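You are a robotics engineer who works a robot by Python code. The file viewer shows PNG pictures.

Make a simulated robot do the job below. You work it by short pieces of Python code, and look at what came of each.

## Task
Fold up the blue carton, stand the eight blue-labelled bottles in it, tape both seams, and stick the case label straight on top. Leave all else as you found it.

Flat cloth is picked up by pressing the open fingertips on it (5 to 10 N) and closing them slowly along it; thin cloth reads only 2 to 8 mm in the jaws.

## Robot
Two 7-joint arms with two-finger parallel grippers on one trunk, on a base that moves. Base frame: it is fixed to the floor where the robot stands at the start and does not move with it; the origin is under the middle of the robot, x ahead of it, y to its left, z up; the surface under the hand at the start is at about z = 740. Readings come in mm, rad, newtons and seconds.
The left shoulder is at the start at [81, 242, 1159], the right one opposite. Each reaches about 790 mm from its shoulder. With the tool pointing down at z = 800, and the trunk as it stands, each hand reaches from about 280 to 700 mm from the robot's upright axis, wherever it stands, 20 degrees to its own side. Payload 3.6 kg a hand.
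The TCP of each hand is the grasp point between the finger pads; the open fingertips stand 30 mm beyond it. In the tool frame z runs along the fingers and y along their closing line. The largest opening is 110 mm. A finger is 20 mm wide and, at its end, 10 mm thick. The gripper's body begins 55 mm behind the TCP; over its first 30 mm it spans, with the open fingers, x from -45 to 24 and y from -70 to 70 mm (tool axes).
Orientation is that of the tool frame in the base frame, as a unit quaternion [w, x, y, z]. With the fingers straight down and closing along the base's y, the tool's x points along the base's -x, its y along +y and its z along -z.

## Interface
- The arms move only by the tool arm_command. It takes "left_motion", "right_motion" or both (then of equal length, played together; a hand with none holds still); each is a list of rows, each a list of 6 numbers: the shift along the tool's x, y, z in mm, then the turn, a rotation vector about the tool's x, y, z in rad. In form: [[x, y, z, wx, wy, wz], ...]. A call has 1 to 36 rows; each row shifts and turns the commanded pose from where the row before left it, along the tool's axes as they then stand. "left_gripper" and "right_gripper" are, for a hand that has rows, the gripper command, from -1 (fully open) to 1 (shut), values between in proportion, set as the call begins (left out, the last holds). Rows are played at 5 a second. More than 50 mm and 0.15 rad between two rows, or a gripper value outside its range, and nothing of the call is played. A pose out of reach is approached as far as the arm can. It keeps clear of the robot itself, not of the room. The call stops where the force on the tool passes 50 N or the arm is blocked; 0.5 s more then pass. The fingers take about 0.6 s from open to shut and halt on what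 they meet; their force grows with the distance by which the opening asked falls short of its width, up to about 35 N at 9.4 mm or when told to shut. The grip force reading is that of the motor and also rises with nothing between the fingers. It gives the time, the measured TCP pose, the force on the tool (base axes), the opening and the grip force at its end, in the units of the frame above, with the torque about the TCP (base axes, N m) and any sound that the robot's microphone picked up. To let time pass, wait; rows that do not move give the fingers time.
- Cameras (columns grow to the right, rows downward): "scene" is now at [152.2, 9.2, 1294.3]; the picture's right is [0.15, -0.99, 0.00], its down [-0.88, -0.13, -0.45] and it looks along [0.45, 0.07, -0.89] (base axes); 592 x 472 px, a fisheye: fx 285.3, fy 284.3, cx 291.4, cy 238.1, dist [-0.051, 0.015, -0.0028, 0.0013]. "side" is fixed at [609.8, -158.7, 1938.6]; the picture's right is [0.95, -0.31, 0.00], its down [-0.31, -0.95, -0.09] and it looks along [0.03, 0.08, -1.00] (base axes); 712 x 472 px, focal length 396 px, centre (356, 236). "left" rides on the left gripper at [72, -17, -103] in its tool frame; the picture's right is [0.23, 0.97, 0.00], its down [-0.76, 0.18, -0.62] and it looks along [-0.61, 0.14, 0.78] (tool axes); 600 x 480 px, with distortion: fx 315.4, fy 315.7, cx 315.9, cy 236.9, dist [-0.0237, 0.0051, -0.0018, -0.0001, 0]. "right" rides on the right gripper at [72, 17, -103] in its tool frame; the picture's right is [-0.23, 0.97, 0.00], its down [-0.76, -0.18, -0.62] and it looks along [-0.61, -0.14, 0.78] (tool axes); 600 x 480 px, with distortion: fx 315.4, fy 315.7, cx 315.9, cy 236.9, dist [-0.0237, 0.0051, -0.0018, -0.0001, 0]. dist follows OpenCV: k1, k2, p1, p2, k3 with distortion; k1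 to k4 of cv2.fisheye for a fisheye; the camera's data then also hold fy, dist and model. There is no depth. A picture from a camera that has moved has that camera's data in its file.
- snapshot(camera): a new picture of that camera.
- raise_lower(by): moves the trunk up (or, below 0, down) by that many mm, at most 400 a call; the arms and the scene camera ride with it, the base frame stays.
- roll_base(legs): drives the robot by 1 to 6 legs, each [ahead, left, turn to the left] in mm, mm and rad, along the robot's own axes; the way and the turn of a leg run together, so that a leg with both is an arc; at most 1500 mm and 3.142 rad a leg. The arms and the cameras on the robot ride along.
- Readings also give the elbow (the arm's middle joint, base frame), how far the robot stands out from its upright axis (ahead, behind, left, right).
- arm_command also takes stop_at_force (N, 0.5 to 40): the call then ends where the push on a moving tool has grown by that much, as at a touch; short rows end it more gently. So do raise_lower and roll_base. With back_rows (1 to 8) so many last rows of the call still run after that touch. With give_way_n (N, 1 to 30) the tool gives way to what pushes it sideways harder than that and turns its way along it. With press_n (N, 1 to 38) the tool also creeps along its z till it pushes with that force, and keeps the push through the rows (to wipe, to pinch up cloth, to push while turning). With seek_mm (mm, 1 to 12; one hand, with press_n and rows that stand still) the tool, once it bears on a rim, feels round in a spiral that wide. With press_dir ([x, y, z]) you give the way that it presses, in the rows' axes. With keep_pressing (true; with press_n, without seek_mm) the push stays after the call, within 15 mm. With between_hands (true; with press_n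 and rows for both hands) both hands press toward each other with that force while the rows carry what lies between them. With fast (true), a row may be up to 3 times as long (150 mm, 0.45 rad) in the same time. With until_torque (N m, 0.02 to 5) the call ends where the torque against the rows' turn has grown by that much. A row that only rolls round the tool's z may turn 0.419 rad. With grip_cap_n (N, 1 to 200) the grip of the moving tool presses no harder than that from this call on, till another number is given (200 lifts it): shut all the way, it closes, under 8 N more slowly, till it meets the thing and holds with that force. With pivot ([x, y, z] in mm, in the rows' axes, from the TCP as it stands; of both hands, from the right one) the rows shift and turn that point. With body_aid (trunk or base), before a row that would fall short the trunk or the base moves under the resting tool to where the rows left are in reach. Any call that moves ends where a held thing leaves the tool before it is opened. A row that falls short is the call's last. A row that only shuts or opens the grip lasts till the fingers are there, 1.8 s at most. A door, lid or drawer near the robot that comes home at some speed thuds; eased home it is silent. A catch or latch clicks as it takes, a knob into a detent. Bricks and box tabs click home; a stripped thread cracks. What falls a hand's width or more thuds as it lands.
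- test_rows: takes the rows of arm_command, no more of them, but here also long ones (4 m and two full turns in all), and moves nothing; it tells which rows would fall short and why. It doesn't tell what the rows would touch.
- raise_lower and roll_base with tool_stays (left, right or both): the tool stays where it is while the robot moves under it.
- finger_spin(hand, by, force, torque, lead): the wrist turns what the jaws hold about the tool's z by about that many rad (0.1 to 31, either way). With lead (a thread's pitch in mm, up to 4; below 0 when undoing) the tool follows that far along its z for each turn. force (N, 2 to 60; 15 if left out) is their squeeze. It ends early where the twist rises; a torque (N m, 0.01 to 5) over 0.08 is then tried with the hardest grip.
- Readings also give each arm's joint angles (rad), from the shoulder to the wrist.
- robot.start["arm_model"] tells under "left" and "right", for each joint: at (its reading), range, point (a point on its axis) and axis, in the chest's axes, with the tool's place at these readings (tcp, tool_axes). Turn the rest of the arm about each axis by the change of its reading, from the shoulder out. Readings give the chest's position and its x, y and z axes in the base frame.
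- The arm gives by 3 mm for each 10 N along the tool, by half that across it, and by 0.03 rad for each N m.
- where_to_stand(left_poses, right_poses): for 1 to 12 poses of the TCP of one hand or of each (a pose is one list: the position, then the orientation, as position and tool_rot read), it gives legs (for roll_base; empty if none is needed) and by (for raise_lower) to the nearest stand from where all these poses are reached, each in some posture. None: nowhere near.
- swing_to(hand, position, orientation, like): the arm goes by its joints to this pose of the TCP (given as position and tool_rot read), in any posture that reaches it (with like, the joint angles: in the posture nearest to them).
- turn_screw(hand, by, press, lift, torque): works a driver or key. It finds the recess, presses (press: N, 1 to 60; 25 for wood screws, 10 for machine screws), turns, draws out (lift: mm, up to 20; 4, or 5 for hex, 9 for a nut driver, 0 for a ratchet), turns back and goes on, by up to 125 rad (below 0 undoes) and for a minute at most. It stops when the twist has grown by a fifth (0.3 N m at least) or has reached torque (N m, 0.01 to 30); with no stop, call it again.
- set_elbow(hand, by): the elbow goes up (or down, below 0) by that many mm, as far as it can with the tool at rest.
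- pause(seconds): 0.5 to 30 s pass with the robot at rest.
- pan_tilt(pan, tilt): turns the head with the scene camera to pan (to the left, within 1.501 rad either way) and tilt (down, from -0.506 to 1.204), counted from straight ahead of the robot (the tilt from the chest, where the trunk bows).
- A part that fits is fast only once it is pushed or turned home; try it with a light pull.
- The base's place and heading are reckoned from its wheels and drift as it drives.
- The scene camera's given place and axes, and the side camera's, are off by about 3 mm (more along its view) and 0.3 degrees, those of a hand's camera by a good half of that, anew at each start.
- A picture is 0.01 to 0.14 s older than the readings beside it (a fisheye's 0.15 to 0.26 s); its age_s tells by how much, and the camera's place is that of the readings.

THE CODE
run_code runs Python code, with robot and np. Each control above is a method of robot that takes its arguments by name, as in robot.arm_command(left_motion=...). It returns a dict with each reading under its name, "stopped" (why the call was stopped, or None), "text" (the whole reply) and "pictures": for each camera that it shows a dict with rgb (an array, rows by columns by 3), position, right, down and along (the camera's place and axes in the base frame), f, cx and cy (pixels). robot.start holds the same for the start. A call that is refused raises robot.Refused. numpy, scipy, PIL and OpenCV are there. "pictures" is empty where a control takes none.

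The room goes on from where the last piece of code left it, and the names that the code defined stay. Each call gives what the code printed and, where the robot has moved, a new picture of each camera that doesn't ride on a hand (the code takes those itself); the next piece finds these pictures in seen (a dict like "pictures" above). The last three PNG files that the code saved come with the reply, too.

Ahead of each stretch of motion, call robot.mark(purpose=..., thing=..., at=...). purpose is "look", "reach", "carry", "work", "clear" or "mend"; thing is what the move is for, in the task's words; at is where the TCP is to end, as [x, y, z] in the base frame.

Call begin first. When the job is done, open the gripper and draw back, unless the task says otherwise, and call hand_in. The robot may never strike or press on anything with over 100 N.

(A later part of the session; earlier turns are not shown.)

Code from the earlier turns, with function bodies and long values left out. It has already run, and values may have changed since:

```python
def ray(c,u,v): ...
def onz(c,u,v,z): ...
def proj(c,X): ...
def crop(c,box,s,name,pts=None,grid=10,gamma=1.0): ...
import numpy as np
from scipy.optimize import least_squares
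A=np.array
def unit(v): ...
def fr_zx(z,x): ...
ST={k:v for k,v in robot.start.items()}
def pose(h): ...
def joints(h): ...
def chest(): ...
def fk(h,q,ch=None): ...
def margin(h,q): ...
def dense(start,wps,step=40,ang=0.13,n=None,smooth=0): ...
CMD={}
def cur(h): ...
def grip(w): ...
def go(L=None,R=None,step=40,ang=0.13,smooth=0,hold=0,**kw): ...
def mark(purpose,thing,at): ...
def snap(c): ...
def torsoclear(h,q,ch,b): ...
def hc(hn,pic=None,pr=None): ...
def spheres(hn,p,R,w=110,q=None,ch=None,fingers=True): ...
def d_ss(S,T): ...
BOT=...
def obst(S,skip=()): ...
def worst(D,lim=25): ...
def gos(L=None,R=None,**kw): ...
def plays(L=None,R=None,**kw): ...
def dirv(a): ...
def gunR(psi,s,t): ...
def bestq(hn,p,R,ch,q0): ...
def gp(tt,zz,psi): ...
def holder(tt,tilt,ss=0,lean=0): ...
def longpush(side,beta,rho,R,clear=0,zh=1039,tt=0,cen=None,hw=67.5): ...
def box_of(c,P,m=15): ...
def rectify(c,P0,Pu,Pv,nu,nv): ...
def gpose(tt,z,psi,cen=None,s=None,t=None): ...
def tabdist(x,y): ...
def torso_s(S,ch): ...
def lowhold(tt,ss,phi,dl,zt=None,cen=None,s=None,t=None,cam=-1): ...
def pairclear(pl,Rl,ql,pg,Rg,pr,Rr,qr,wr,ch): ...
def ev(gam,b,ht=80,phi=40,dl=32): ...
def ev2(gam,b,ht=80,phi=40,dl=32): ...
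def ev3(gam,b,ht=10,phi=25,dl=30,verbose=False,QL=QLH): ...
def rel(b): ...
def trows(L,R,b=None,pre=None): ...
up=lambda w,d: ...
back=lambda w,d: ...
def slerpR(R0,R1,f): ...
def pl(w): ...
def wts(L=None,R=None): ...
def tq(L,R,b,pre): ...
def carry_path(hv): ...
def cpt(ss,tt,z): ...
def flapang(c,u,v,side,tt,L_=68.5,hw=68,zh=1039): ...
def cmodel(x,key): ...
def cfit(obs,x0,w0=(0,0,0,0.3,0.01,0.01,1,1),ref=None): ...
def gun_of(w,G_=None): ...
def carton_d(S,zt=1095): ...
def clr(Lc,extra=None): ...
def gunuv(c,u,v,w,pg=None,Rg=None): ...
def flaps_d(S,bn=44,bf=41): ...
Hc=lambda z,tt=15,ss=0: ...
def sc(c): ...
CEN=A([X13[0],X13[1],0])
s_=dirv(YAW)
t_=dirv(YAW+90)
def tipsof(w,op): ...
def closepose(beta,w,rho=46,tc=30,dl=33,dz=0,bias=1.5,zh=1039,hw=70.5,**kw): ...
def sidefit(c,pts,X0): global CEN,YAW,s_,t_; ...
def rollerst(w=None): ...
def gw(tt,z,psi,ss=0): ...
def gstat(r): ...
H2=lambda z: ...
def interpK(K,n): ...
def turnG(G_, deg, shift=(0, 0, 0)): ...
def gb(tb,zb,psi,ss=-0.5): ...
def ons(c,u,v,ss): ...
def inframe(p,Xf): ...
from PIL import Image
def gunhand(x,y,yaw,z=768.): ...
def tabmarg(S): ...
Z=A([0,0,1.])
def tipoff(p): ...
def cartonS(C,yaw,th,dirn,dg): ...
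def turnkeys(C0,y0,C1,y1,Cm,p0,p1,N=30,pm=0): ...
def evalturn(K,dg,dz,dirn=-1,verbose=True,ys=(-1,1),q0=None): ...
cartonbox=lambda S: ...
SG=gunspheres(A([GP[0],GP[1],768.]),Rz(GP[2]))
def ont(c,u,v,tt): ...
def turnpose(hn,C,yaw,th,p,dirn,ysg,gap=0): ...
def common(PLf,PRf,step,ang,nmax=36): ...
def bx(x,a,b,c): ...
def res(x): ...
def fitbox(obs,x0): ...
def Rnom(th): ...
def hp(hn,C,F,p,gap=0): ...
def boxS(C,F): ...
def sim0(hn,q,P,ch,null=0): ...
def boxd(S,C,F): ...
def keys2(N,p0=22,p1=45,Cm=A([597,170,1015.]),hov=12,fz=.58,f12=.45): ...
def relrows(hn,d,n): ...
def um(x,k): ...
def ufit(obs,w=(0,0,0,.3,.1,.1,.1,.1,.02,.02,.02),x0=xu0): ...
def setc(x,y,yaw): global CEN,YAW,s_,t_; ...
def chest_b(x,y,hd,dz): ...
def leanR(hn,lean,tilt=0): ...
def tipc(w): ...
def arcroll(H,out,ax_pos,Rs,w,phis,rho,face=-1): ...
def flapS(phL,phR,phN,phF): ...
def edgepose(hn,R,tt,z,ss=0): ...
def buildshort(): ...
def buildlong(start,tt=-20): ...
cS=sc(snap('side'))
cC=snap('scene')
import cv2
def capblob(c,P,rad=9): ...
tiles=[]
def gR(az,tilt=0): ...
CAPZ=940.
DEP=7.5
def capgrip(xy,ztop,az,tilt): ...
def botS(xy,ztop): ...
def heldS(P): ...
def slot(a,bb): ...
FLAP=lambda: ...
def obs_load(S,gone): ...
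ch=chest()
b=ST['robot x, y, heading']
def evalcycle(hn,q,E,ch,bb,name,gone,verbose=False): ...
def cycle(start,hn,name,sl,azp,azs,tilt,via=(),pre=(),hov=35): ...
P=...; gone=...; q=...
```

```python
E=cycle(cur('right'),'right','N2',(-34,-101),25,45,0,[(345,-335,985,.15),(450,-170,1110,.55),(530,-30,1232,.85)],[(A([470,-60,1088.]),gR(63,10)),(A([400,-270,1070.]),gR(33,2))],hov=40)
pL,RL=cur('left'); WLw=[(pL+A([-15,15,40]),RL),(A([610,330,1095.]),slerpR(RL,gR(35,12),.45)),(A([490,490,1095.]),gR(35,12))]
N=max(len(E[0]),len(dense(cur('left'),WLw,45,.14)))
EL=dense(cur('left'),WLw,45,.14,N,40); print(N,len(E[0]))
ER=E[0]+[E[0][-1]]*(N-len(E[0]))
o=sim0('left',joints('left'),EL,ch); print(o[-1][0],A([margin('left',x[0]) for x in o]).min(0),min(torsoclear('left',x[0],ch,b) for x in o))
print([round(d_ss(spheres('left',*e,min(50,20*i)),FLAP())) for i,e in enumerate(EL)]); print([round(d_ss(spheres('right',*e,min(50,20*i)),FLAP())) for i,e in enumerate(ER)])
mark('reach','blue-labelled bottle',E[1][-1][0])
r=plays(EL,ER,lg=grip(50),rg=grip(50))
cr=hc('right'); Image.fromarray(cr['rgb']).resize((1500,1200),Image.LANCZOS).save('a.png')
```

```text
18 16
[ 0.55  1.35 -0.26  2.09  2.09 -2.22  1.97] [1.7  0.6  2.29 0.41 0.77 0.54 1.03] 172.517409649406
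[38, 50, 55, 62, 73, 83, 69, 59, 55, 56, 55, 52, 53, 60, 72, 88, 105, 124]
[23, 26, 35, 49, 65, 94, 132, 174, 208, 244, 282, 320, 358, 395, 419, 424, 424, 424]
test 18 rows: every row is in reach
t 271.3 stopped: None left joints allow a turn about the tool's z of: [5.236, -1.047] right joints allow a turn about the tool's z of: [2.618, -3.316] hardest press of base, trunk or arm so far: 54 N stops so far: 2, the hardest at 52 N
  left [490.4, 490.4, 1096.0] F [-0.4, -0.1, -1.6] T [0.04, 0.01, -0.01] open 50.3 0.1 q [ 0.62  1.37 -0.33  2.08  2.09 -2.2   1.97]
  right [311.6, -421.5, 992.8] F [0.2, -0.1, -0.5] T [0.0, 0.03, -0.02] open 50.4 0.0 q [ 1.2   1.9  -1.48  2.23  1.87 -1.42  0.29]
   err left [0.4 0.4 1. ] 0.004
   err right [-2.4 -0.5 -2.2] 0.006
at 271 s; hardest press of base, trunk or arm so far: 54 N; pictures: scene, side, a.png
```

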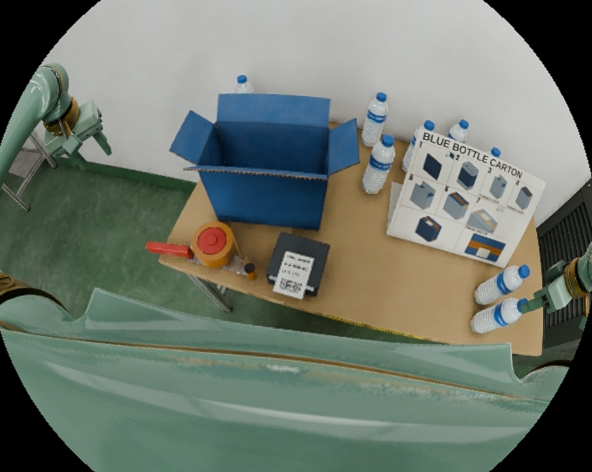

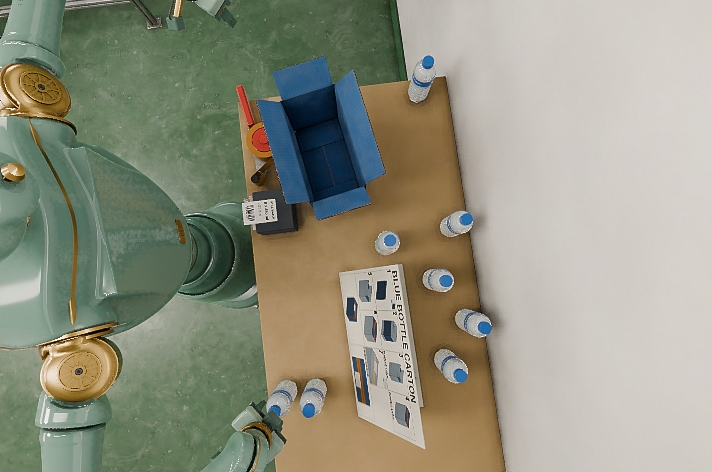

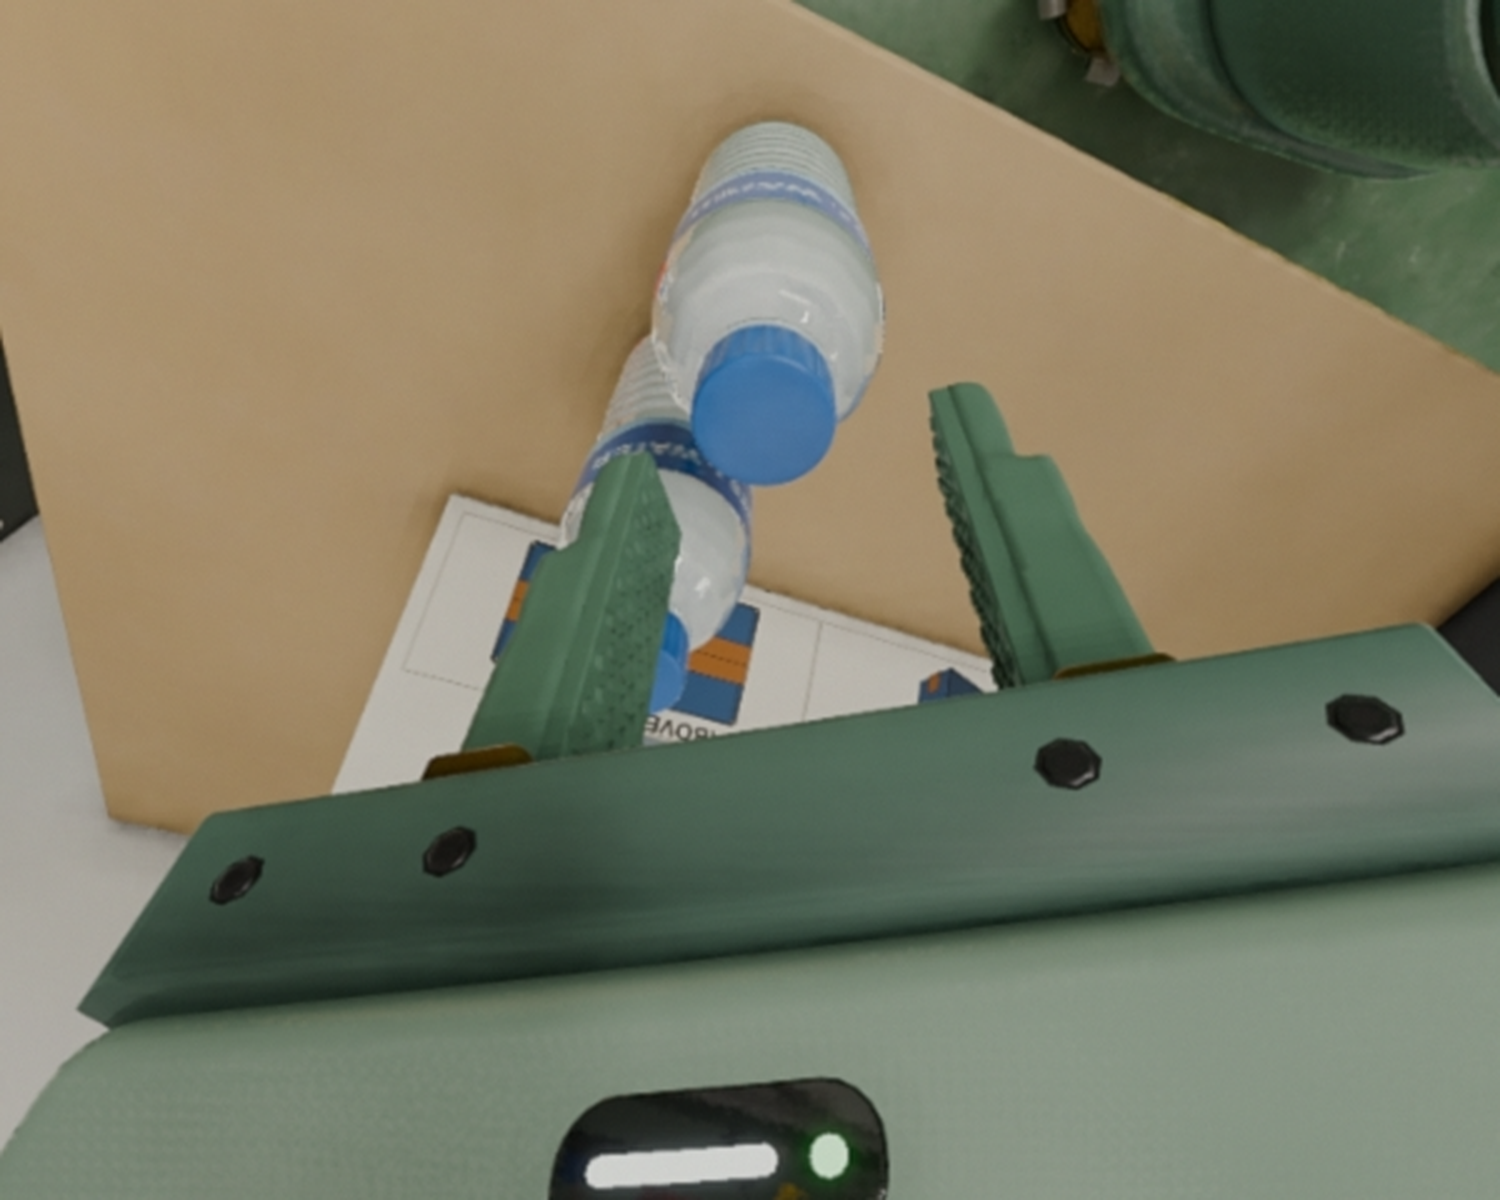

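```python
from scipy.spatial import ConvexHull
def capedge(c,P,rad=None,dbg=None):
    """sub-pixel outline of the blue cap near the predicted top centre P"""
    u,v=proj(c,A(P,float)-Z*6)[0]; d=np.linalg.norm(A(P)-c['position']); R0=c['f']*20/d
    K=4; rad=int(R0*1.9)+4; x0,y0=int(u)-rad,int(v)-rad
    sub=np.array(Image.fromarray(c['rgb']).crop((x0,y0,x0+2*rad,y0+2*rad)).resize((2*rad*K,2*rad*K),Image.BICUBIC)).astype(float)
    m=(sub[...,2]-sub[...,0])/(sub[...,2]+sub[...,0]+20)
    cy,cx=int((v-y0)*K),int((u-x0)*K); w=int(R0*K*.35); m0=np.median(m[cy-w:cy+w,cx-w:cx+w])
    mask=((m>m0*.55)&(sub[...,2]>sub[...,1]*1.12)).astype(np.uint8)
    mask=cv2.morphologyEx(mask,cv2.MORPH_OPEN,np.ones((7,7),np.uint8))
    n,lab=cv2.connectedComponents(mask); l=np.bincount(lab[cy-w:cy+w,cx-w:cx+w].ravel())[1:].argmax()+1
    cont=max(cv2.findContours((lab==l).astype(np.uint8),cv2.RETR_EXTERNAL,cv2.CHAIN_APPROX_NONE)[0],key=len)[:,0,:].astype(float)
    return (cont[::4]+.5)/K-.5+A([x0,y0]),(sub,x0,y0,K)
_a=np.linspace(0,2*np.pi,72,endpoint=False); _ci=np.c_[np.cos(_a),np.sin(_a),0*_a]
def caphull(c,x,y,z,r,h,ax=None):
    P=np.r_[_ci*r+A([x,y,z]),_ci*r+A([x,y,z-h])]; U=proj(c,P); return U,ConvexHull(U).equations
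def capfit(c,P,free=(0,1),rh=None,show=None):
    E,(sub,x0,y0,K)=capedge(c,P); x=np.r_[P,rh or (CAPR,CAPH)].astype(float); fr=list(free)
    def res(v):
        xx=x.copy(); xx[fr]=v; eq=caphull(c,*xx)[1]; return (E@eq[:,:2].T+eq[:,2]).max(1)
    f=least_squares(res,x[fr],loss='cauchy',f_scale=.6); x[fr]=f.x
    if show:
        t=sub.clip(0,255).astype(np.uint8).copy()
        for u,v in E: cv2.circle(t,(int((u-x0+.5)*K),int((v-y0+.5)*K)),1,(255,255,0),-1)
        for u,v in caphull(c,*x)[0]: cv2.circle(t,(int((u-x0+.5)*K),int((v-y0+.5)*K)),1,(255,0,0),-1)
        Image.fromarray(t).save(show)
    return x,float(np.median(np.abs(f.fun))),float((np.abs(f.fun)<1).mean())
for z in(934,940,946): print(capfit(cr,A([314,-421,z]),(0,1,3,4),(15,14),'a.png'))
def silr(c,u,v,xy):
    p,d=ray(c,u,v); n=unit(np.cross(d,Z)); return (p[:2]-A(xy))@n[:2]
for z in(934,940,946):
    x=capfit(cr,A([314,-421,z]),(0,1,3,4),(15,14))[0]
    print(z,[round(silr(cr,(u+.5)/2.5-.5,(v+.5)/2.5-.5,x[:2]),1) for u,v in((700,175),(668,255),(654,310),(848,180),(873,262),(884,310))], 'base edge',np.linalg.norm(onz(cr,775/2.5,122/2.5,743)[:2]-x[:2]))
crop(cr,(240,35,380,215),7,'b.png',grid=10)
```

```text
(array([ 318.16, -428.13,  934.  ,   15.89,   15.45]), 1.4571075504806572, 0.4697508896797153)
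(array([ 3.25e+02, -4.49e+02,  9.40e+02,  5.23e+00,  8.50e+11]), 9.490732437090102, 0.1267605633802817)
(array([ 316.38, -428.3 ,  946.  ,   15.5 ,   23.78]), 2.2483218698761647, 0.38380281690140844)
934 [np.float64(32.5), np.float64(32.2), np.float64(30.3), np.float64(-32.2), np.float64(-32.8), np.float64(-32.2)] base edge 31.759830193396265
940 [np.float64(14.1), np.float64(13.7), np.float64(11.5), np.float64(-53.9), np.float64(-54.5), np.float64(-53.9)] base edge 41.372631125171
946 [np.float64(31.8), np.float64(31.5), np.float64(29.7), np.float64(-31.4), np.float64(-32.0), np.float64(-31.4)] base edge 29.982336881320766
at 271 s; hardest press of base, trunk or arm so far: 54 N; pictures: a.png, b.png
```

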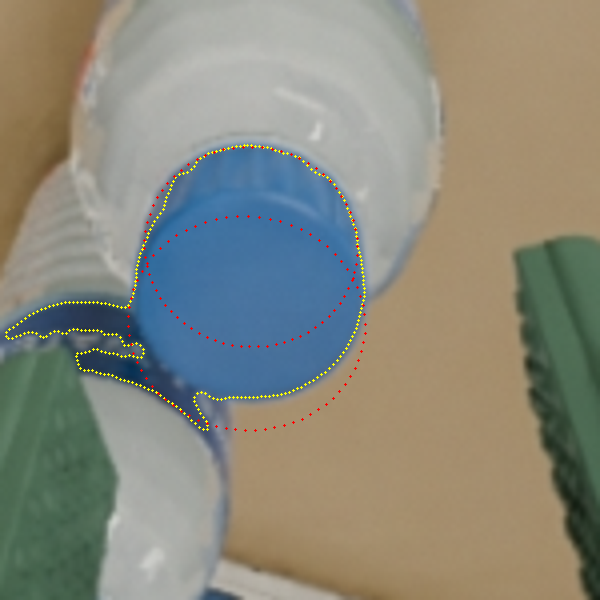

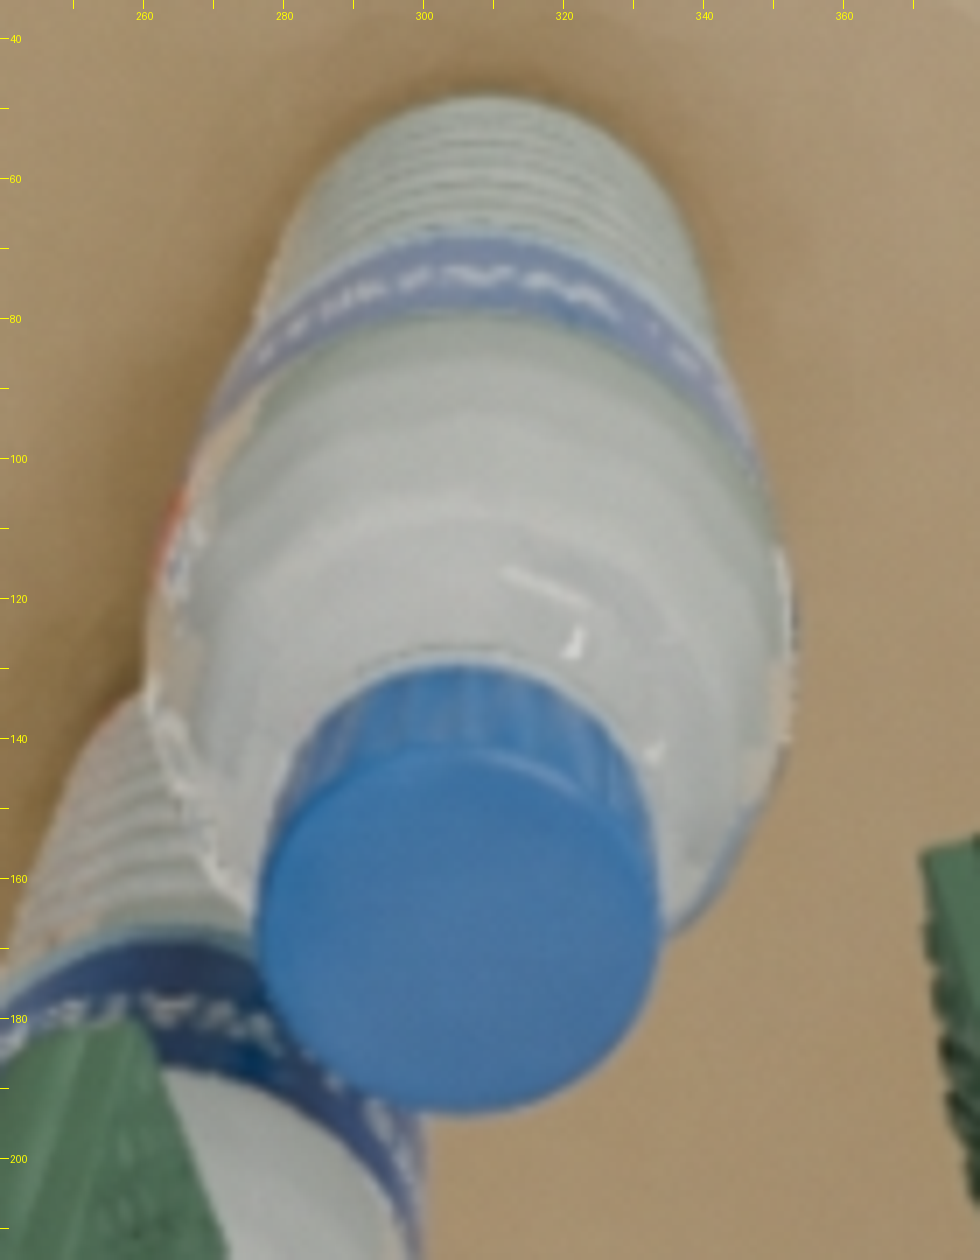

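```python
cv_=lambda L:A([[240+(X-3.5)/7,35+(Y-3.5)/7] for X,Y in L])
Ecap=cv_([(256,915),(270,1005),(320,1070),(400,1108),(465,1115),(540,1100),(610,1050),(650,985),(662,920),(655,840),(630,765),(580,700),(520,670),(460,662),(400,672),(340,705),(295,760),(268,835)])
Eb=cv_([(275,250),(205,430),(170,520),(705,260),(760,450),(785,550),(485,92),(400,112),(570,110),(330,165),(650,165)])
Etop=cv_([(460,747)])
def res(x,zb):
    eq=caphull(cr,x[0],x[1],x[2],x[3],x[4])[1]; r1=(Ecap@eq[:,:2].T+eq[:,2]).max(1)
    eq=caphull(cr,x[0],x[1],890,x[5],890-zb)[1]; r2=(Eb@eq[:,:2].T+eq[:,2]).max(1)
    eq=caphull(cr,x[0],x[1],x[2],x[3],0.01)[1]; r3=(Etop@eq[:,:2].T+eq[:,2]).max(1)
    return np.r_[r1,r2,r3]
for zb in(741,746,751):
    f=least_squares(res,[318,-428,938,15.5,15,32],args=(zb,)); print(zb,f.x,f.fun.round(1))
cS=sc(snap('side')); crop(cS,(255,370,335,430),12,'a.png',grid=5)
print([proj(cS,A([318-2.8,-428-3.8,z])) for z in(930,940,950)])
```

```text
741 [ 318.86 -427.79  932.99   16.26   17.46   33.19] [-0.1  0.5  0.6  0.  -0.2 -0.3 -0.6 -0.4  0.3  0.4 -0.3  0.3  0.2  0.  -0.1 -0.2 -0.2  0.4  0.4 -0.3 -0.6  0.4  0.4 -0.1  0.1 -0.  -0.1 -0.2  0.2 -0.3]
746 [ 317.72 -427.95  935.28   16.03   17.21   32.72] [-0.1  0.5  0.6  0.  -0.2 -0.3 -0.6 -0.4  0.3  0.4 -0.3  0.3  0.2  0.  -0.1 -0.2 -0.2  0.4  0.4 -0.3 -0.6  0.4  0.4 -0.1  0.1 -0.  -0.1 -0.2  0.2 -0.3]
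751 [ 316.58 -428.11  937.57   15.8    16.96   32.25] [-0.1  0.5  0.6  0.  -0.2 -0.3 -0.6 -0.4  0.3  0.4 -0.3  0.3  0.2  0.  -0.1 -0.2 -0.2  0.4  0.4 -0.3 -0.6  0.4  0.4 -0.1  0.1 -0.  -0.1 -0.2  0.2 -0.3]
[array([[277.02, 410.81]]), array([[276.2 , 412.29]]), array([[275.36, 413.8 ]])]
at 271 s; hardest press of base, trunk or arm so far: 54 N; pictures: a.png
```

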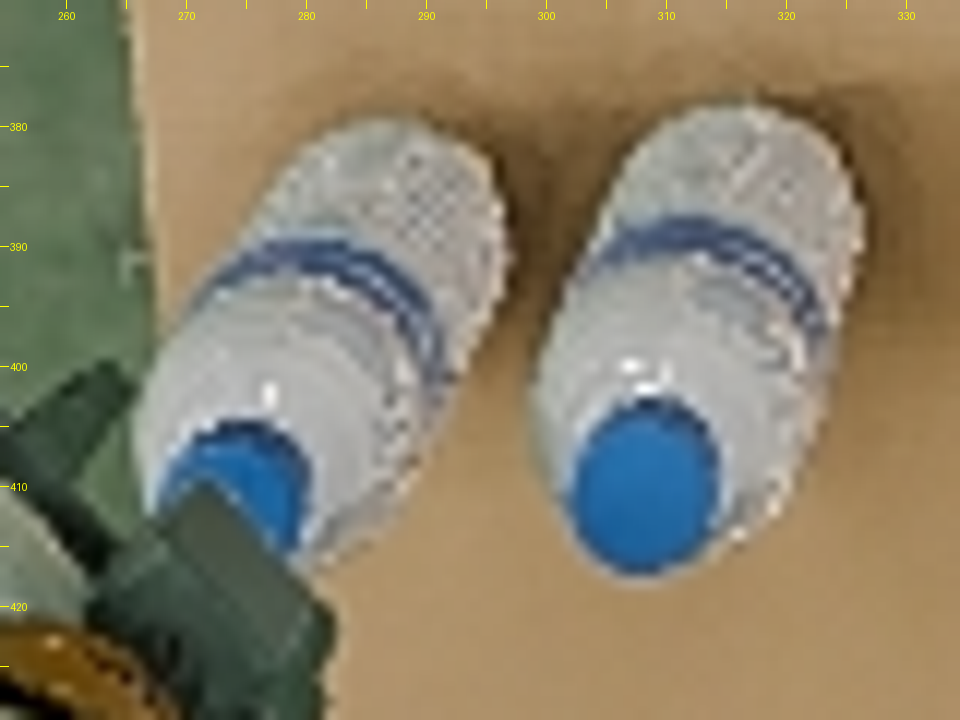

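```python
BOT['N2']=(316,-428); CAPR,CAPH=15.6,17.
cr0=cr; CMD.clear()
Pg=capgrip(BOT['N2'],939,25,0)
r=gos(R=[(Pg[0]+A([0,0,22]),Pg[1]),Pg],step=14)
cr=hc('right'); crop(cr,(220,60,420,280),5,'a.png',grid=10)
```

```text
test 3 rows: every row is in reach
t 272.2 stopped: None right joints allow a turn about the tool's z of: [2.618, -3.142] hardest press of base, trunk or arm so far: 54 N stops so far: 2, the hardest at 52 N
  right [317.0, -427.8, 954.0] F [0.4, -0.4, -0.3] T [0.0, 0.0, -0.01] open 50.4 0.1 q [ 1.15  1.82 -1.56  2.15  1.76 -1.3   0.26]
   err right [1.  0.2 0. ] 0.007
at 272 s; hardest press of base, trunk or arm so far: 54 N; pictures: scene, side, a.png
```

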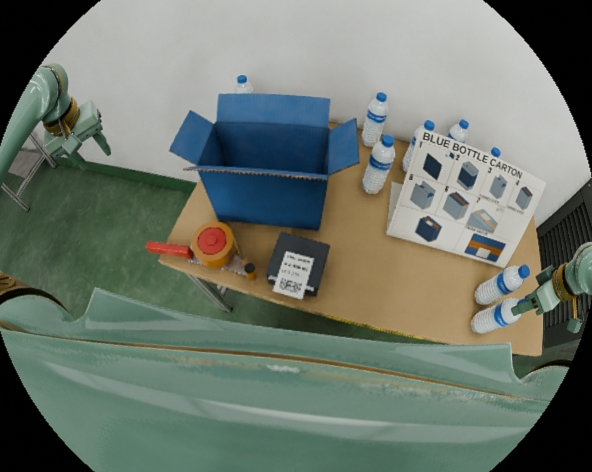

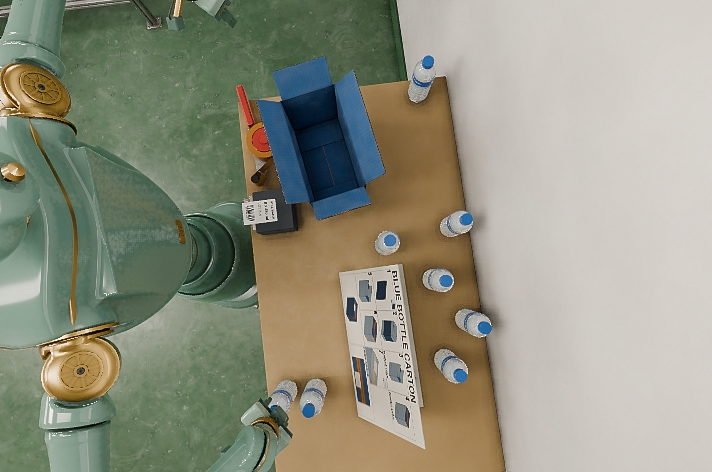

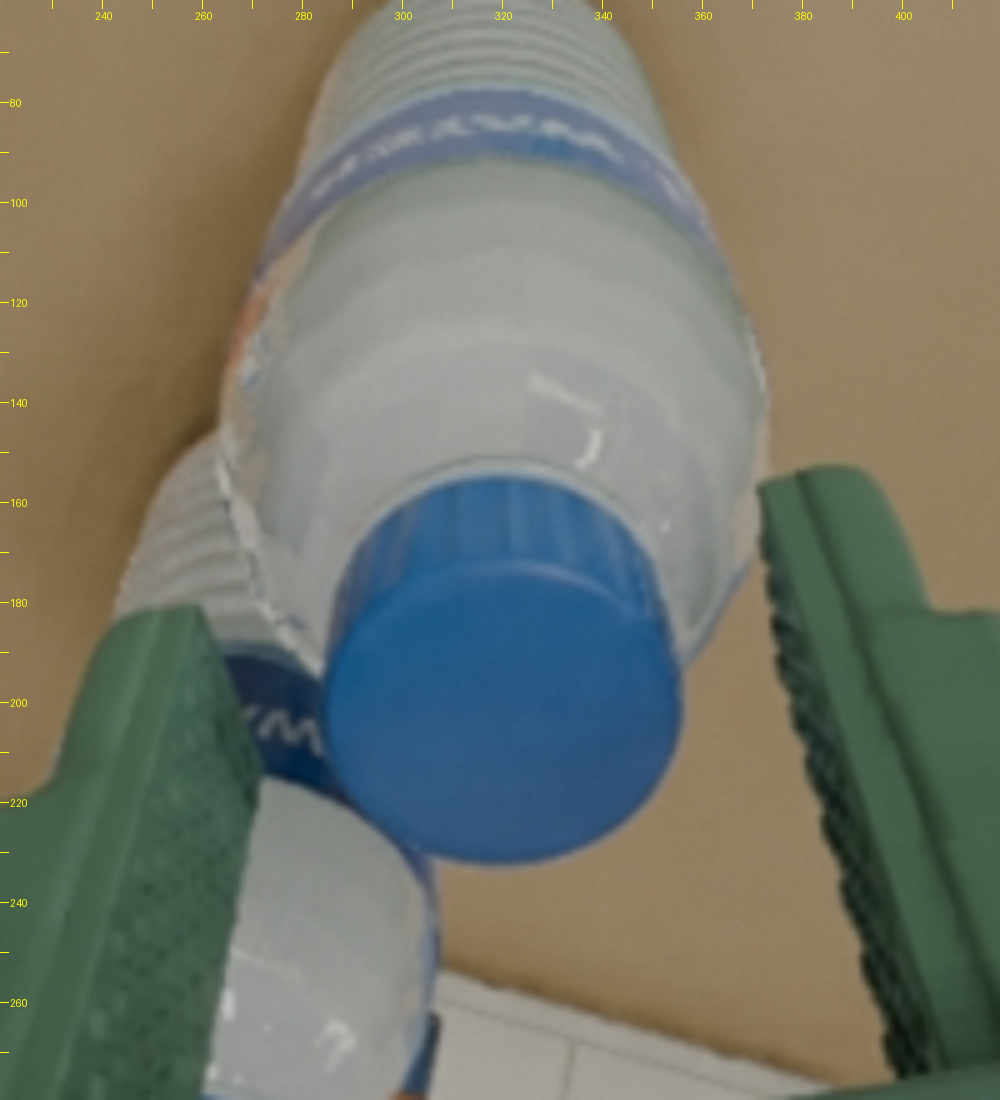

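```python
from scipy.ndimage import map_coordinates, gaussian_filter
E2=A([[220+(X-2.5)/5,60+(Y-2.5)/5] for X,Y in [(323,700),(335,770),(375,822),(440,857),(500,866),(570,853),(635,812),(672,760),(683,700),(672,630),(650,560),(605,505),(550,480),(500,473),(450,480),(395,510),(352,565),(332,630)]])
def res(x):
    out=[]
    for c,E in((cr0,Ecap),(cr,E2)):
        eq=caphull(c,*x)[1]; out.append((E@eq[:,:2].T+eq[:,2]).max(1))
    return np.concatenate(out)
f=least_squares(res,[318,-428,938,15.5,15]); print(f.x,f.fun.round(1))
def capfit(c,P,free=(0,1),show=None,rh=None,wide=14):
    """cylinder silhouette of a cap; coarse search, then edge search along the outline's normals"""
    im=gaussian_filter(c['rgb'].astype(float),(.7,.7,0)); blue=(im[...,2]-im[...,0])/(im[...,2]+im[...,0]+20)-.5*np.maximum(0,(im[...,1]-im[...,2])/(im[...,1]+20))
    lum=im[...,2]/120.
    x=np.r_[P,rh or (CAPR,CAPH)].astype(float); fr=list(free)
    def outline(xx,n=64):
        U=proj(c,np.r_[_ci*xx[3]+xx[:3],_ci*xx[3]+xx[:3]-Z*xx[4]]); H=U[ConvexHull(U).vertices]; H=np.r_[H,H[:1]]
        s=np.r_[0,np.cumsum(np.linalg.norm(np.diff(H,axis=0),axis=1))]; ts=np.linspace(0,s[-1],n,endpoint=False)
        Q=np.c_[np.interp(ts,s,H[:,0]),np.interp(ts,s,H[:,1])]; T=np.roll(Q,-1,0)-np.roll(Q,1,0); T/=np.linalg.norm(T,axis=1)[:,None]
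        Nn=np.c_[T[:,1],-T[:,0]]; Nn*=np.sign(((Q-Q.mean(0))*Nn).sum(1))[:,None]; return Q,Nn
    smp=lambda I,Q:map_coordinates(I,[Q[...,1],Q[...,0]],order=1,mode='nearest')
    best=None
    for dx in np.arange(-wide,wide+.1,1.5):
        for dy in np.arange(-wide,wide+.1,1.5):
            Q,Nn=outline(x+A([dx,dy,0,0,0]),32); sc_=np.minimum(smp(blue,Q-2.5*Nn)-smp(blue,Q+2.5*Nn),.3).mean()
            if best is None or sc_>best[0]: best=(sc_,dx,dy)
    x[:2]+=best[1:]
    for it in range(3):
        Q,Nn=outline(x); d=np.arange(-4,4.01,.25); S=Q[:,None]+Nn[:,None]*d[None,:,None]; pr=smp(blue,S)
        g=pr[:,:-4]-pr[:,4:]; k=g.argmax(1); ok=(g.max(1)>.04)&(k>0)&(k<g.shape[1]-1)
        # half-height crossing of the colour step
        dd=[]
        for i in range(len(Q)):
            hi,lo=pr[i,max(0,k[i]-6)],pr[i,min(len(d)-1,k[i]+10)]; j=np.argmin(np.abs(pr[i,max(0,k[i]-3):k[i]+8]-(hi+lo)/2))+max(0,k[i]-3); dd.append(d[j])
        E=(Q+Nn*A(dd)[:,None])[ok]
        def res(v):
            xx=x.copy(); xx[fr]=v; eq=caphull(c,*xx)[1]; return (E@eq[:,:2].T+eq[:,2]).max(1)
        f=least_squares(res,x[fr],loss='cauchy',f_scale=.6); x[fr]=f.x
    if show:
        u,v=Q.mean(0); K=5; rad=70; x0,y0=int(u)-rad,int(v)-rad
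        t=np.array(Image.fromarray(c['rgb']).crop((x0,y0,x0+2*rad,y0+2*rad)).resize((2*rad*K,2*rad*K),Image.BICUBIC))
        for u,v in E: cv2.circle(t,(int((u-x0+.5)*K),int((v-y0+.5)*K)),2,(255,255,0),-1)
        for u,v in caphull(c,*x)[0]: cv2.circle(t,(int((u-x0+.5)*K),int((v-y0+.5)*K)),1,(255,0,0),-1)
        Image.fromarray(t).save(show)
    return x,round(float(np.median(np.abs(f.fun))),2),len(E)
for c in(cr0,cr):
    print(capfit(c,[314,-421,f.x[2]],(0,1),'a.png'),capfit(c,[314,-421,f.x[2]],(0,1,3,4),'b.png'))
```

```text
[ 311.64 -428.96  947.54   14.75   15.33] [-0.3  0.3  0.5  0.  -0.1 -0.1 -0.3 -0.   0.7  0.8  0.2  0.9  0.7  0.5  0.2 -0.1 -0.3  0.2 -0.   0.1  0.2  0.3  0.2 -0.1 -0.5 -0.5 -0.3  0.  -0.7 -0.2 -0.4 -0.2 -0.1
 -0.4 -0.7  0.2]
(array([ 313.41, -429.07,  947.54,   15.6 ,   17.  ]), 1.0, 52) (array([ 311.77, -428.72,  947.54,   14.66,   15.37]), 0.22, 59)
(array([ 313.94, -429.15,  947.54,   15.6 ,   17.  ]), 0.55, 40) (array([ 311.95, -429.04,  947.54,   14.5 ,   15.21]), 0.23, 63)
at 272 s; hardest press of base, trunk or arm so far: 54 N; pictures: a.png, b.png
```

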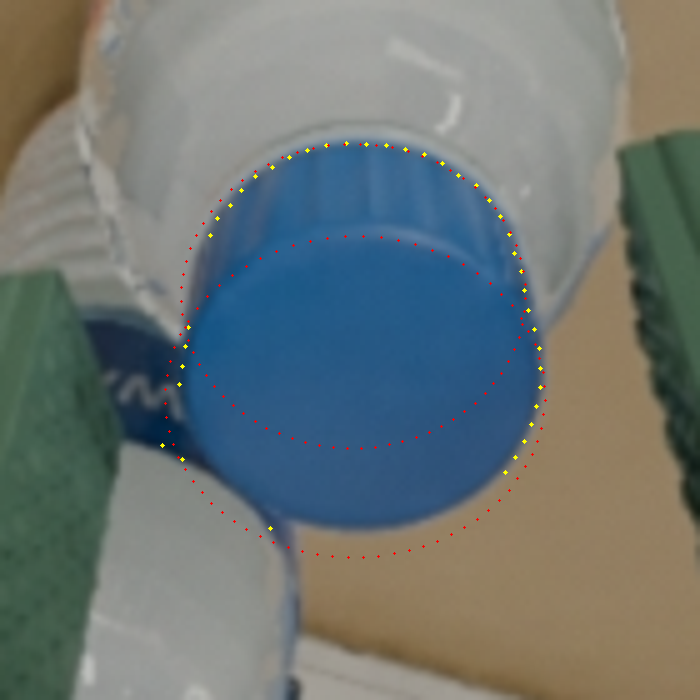

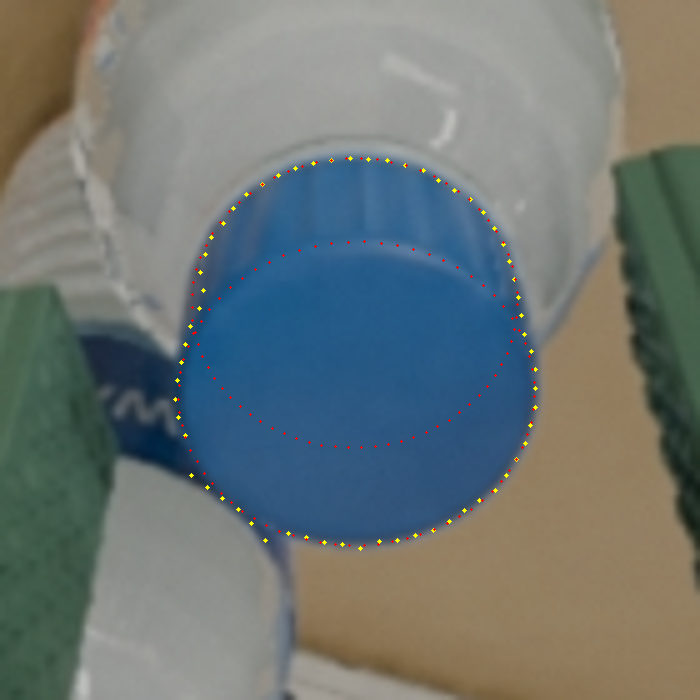

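```python
CAPZ=945.; CAPR,CAPH=14.9,15.7; DEP=8.5
x,_,_=capfit(cr,[313,-429,CAPZ]); print(x); BOT['N2']=tuple(x[:2])
def botS(xy,ztop): return A([[xy[0],xy[1],ztop-205+h,r] for h,r in((30,31.5),(55,31.5),(80,31.5),(105,31.5),(135,31.5),(165,25),(192,16))])
CMD.clear()
Pg=capgrip(BOT['N2'],CAPZ,25,0)
r=go(R=[Pg],step=14,quiet=True)
E=cycle(cur('right'),'right','N2',(-34.5,-100.5),25,45,0,[(345,-335,990,.15),(450,-170,1115,.55),(530,-30,1242,.85)],[])
Ps=capgrip(slot(-34.5,-100.5),CAPZ+6,45,0)
W3=[up(Pg,22)]+[capgrip(v[:2],v[2],25+20*v[3],0) for v in [(345,-335,990,.15),(450,-170,1120,.55),(530,-30,1245,.85)]]+[up(Ps,292),up(Ps,245)]
E3=dense(Pg,W3,38,.14,None,40)
o=sim0('right',joints('right'),E3,ch); print(A([margin('right',x[0]) for x in o]).min(0),[round(min(obs_load(heldS(e),['N2','table']).values())) for e in E3])
mark('carry','blue-labelled bottle',Ps[0])
r=plays(R=[Pg]*4+E3,rg=1)
cr=hc('right'); Image.fromarray(cr['rgb']).resize((1500,1200),Image.LANCZOS).save('a.png')
cC=snap('scene'); crop(cC,(160,20,400,260),5,'b.png',grid=20)
```

```text
[ 313.58 -428.69  945.     14.9    15.7 ]
[1.02 0.37 1.07 0.12 0.11 0.4  1.56] [18, 28, 47, 69, 91, 115, 141, 159, 159, 150, 121, 92, 64, 41, 29, 26, 35, 53, 52, 31]
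test 24 rows: every row is in reach
t 278.4 stopped: None right joints allow a turn about the tool's z of: [2.269, -4.538] hardest press of base, trunk or arm so far: 54 N stops so far: 2, the hardest at 52 N
  right [592.1, 72.0, 1208.2] F [0.0, 0.2, -5.1] T [0.02, 0.05, 0.02] open 30.4 35.0 q [ 1.83 -0.02 -1.34  1.06  2.48 -2.36  1.16]
   err right [ 1.13  1.07 -1.8 ] 0.011
at 279 s; hardest press of base, trunk or arm so far: 54 N; pictures: scene, side, a.png, b.png
```

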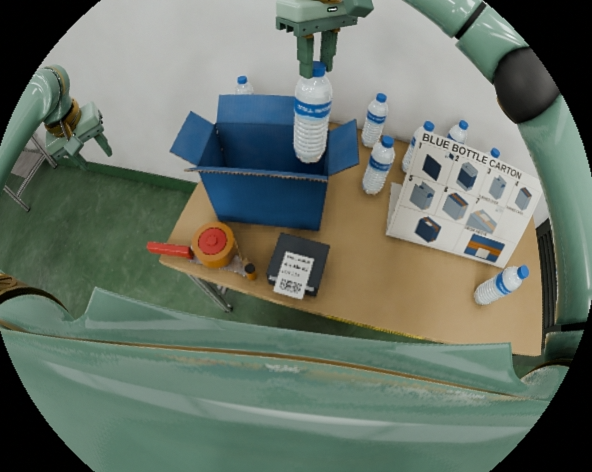

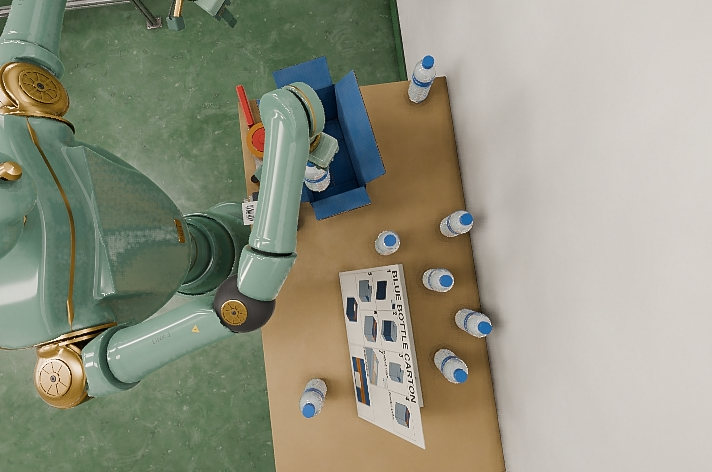

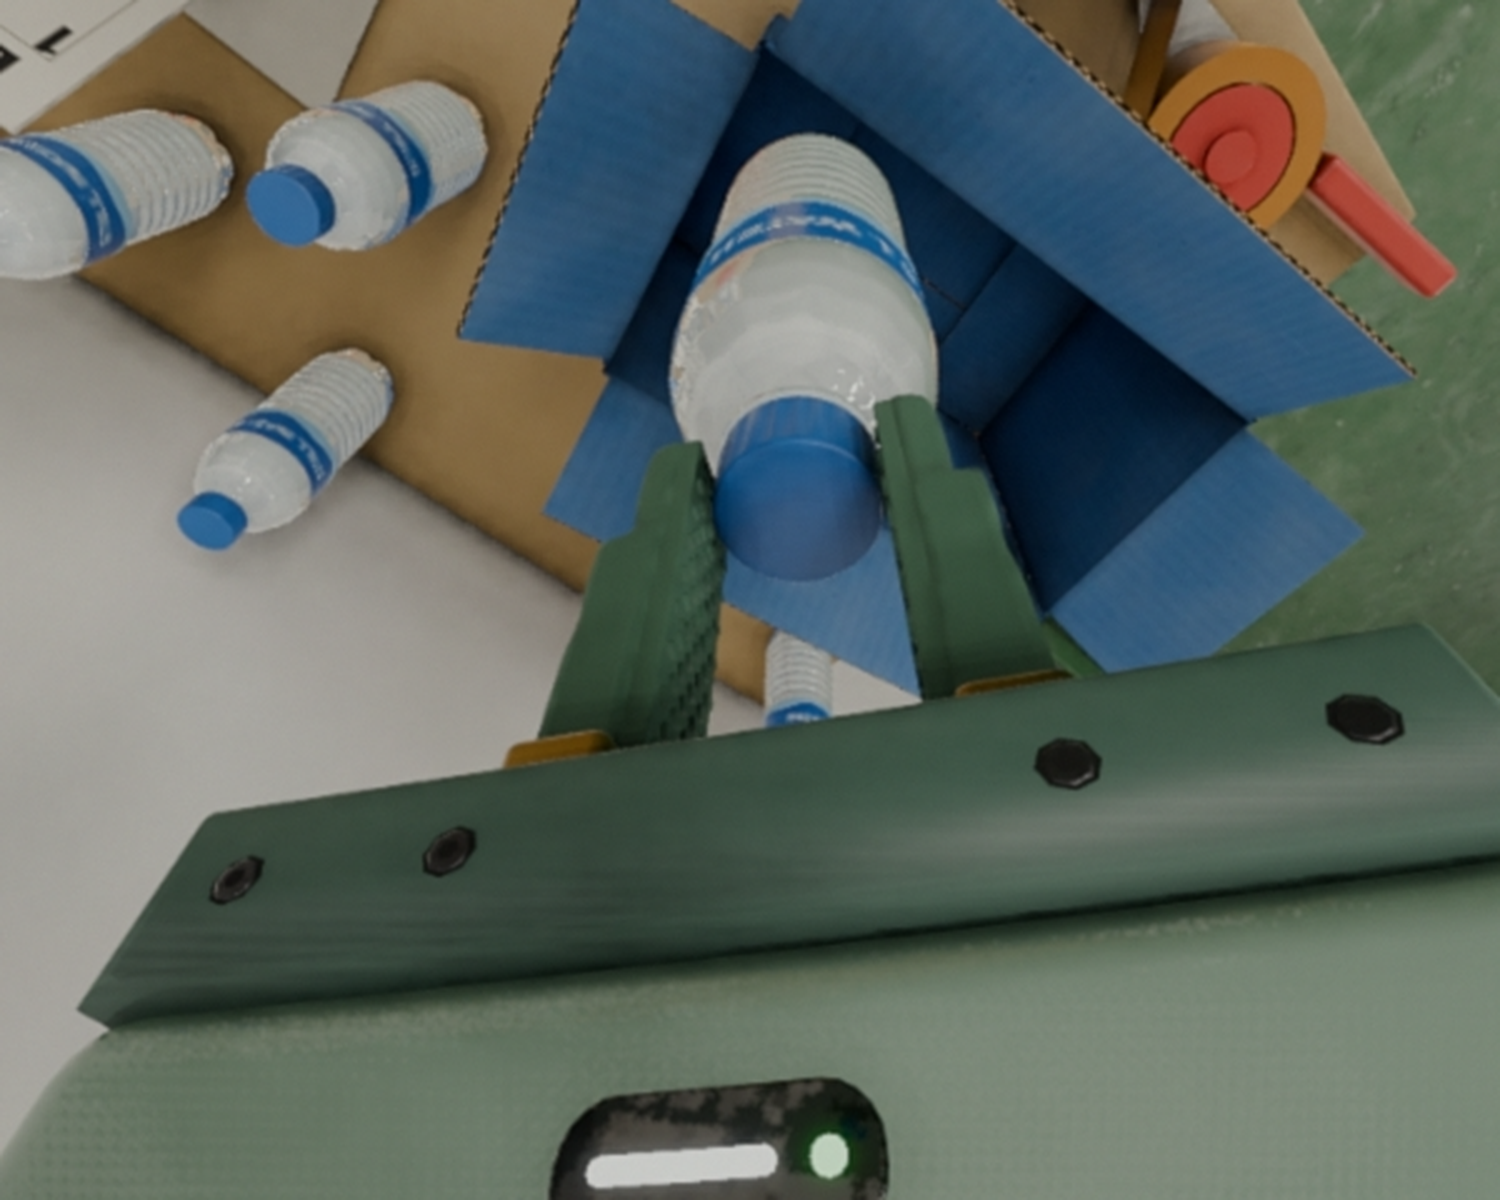

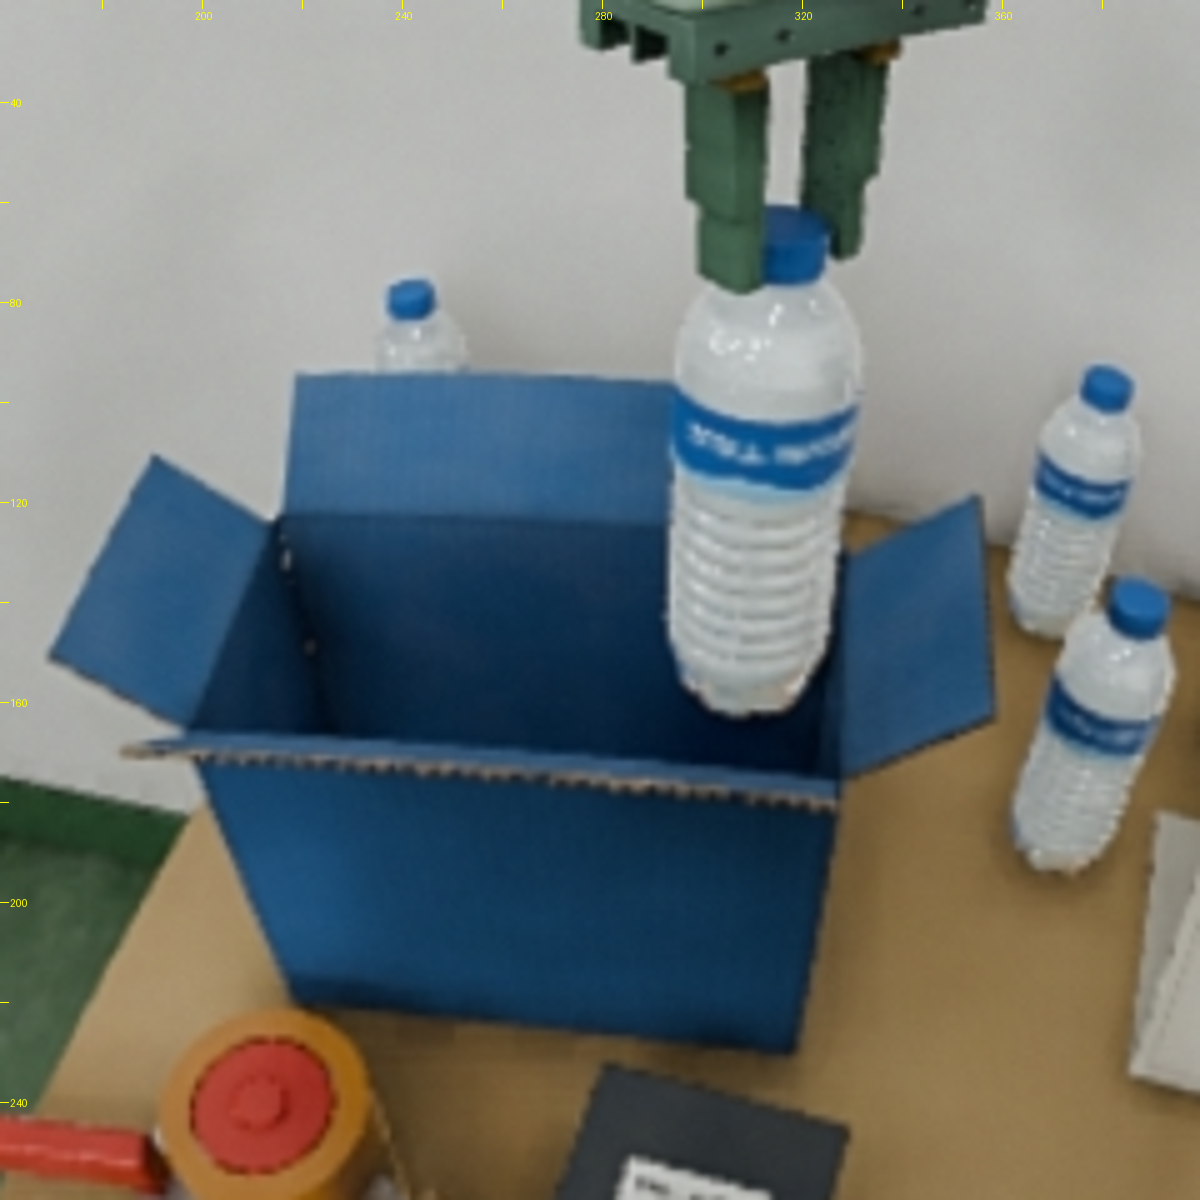

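```python
def overlay(c,segs,name,box=(0,0,600,480),K=2.5):
    t=np.array(Image.fromarray(c['rgb']).crop(box).resize((int((box[2]-box[0])*K),int((box[3]-box[1])*K)),Image.BICUBIC))
    for P,col in segs:
        for u,v in proj(c,A(P)):
            if np.isfinite(u) and abs(u)<3000 and abs(v)<3000: cv2.circle(t,(int((u-box[0]+.5)*K),int((v-box[1]+.5)*K)),1,col,-1)
    Image.fromarray(t).save(name)
def rimpts(z=966,hw=69.7,hl=135.3,n=30):
    L=np.linspace(-1,1,n); return [cpt(a*hw,b_*hl,z) for a in(-1,1) for b_ in L]+[cpt(b_*hw,a*hl,z-1.5) for a in(-1,1) for b_ in L[::2]]
def heldpts(hn):
    p,R=pose(hn); c=p+R[:,2]*22.5; top=c+Z*DEP
    return top,np.r_[_ci*15.3+top,_ci*15.3+top-Z*16,_ci*31.7+top-Z*60,_ci*31.7+top-Z*185]
top,hp_=heldpts('right')
overlay(cr,[(rimpts(),(255,255,0)),(hp_,(255,0,0))],'a.png',(200,0,560,280),4)
for uv in((762,48),(607,372),(1250,425),(1046,612)):
    X=onz(cr,(uv[0]+.5)/2.5-.5,(uv[1]+.5)/2.5-.5,966); print(((X-CEN)@s_).round(1),((X-CEN)@t_).round(1))
print(top,((top-CEN)@s_).round(1),((top-CEN)@t_).round(1))
for nm in('B1','B2'): print(nm,BOT[nm],capfit(cr,[*BOT[nm],945],rh=(15.2,16)))
```

```text
-70.1 -139.1
73.5 -135.3
-68.7 134.8
69.9 134.6
[ 592.14   71.77 1194.2 ] -33.3 -99.6
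B1 (714, -111) (array([ 716.05, -116.09,  945.  ,   15.2 ,   16.  ]), 0.5, 64)
B2 (918, -119) (array([ 917.99, -123.01,  945.  ,   15.2 ,   16.  ]), 1.29, 64)
at 279 s; hardest press of base, trunk or arm so far: 54 N; pictures: a.png
```

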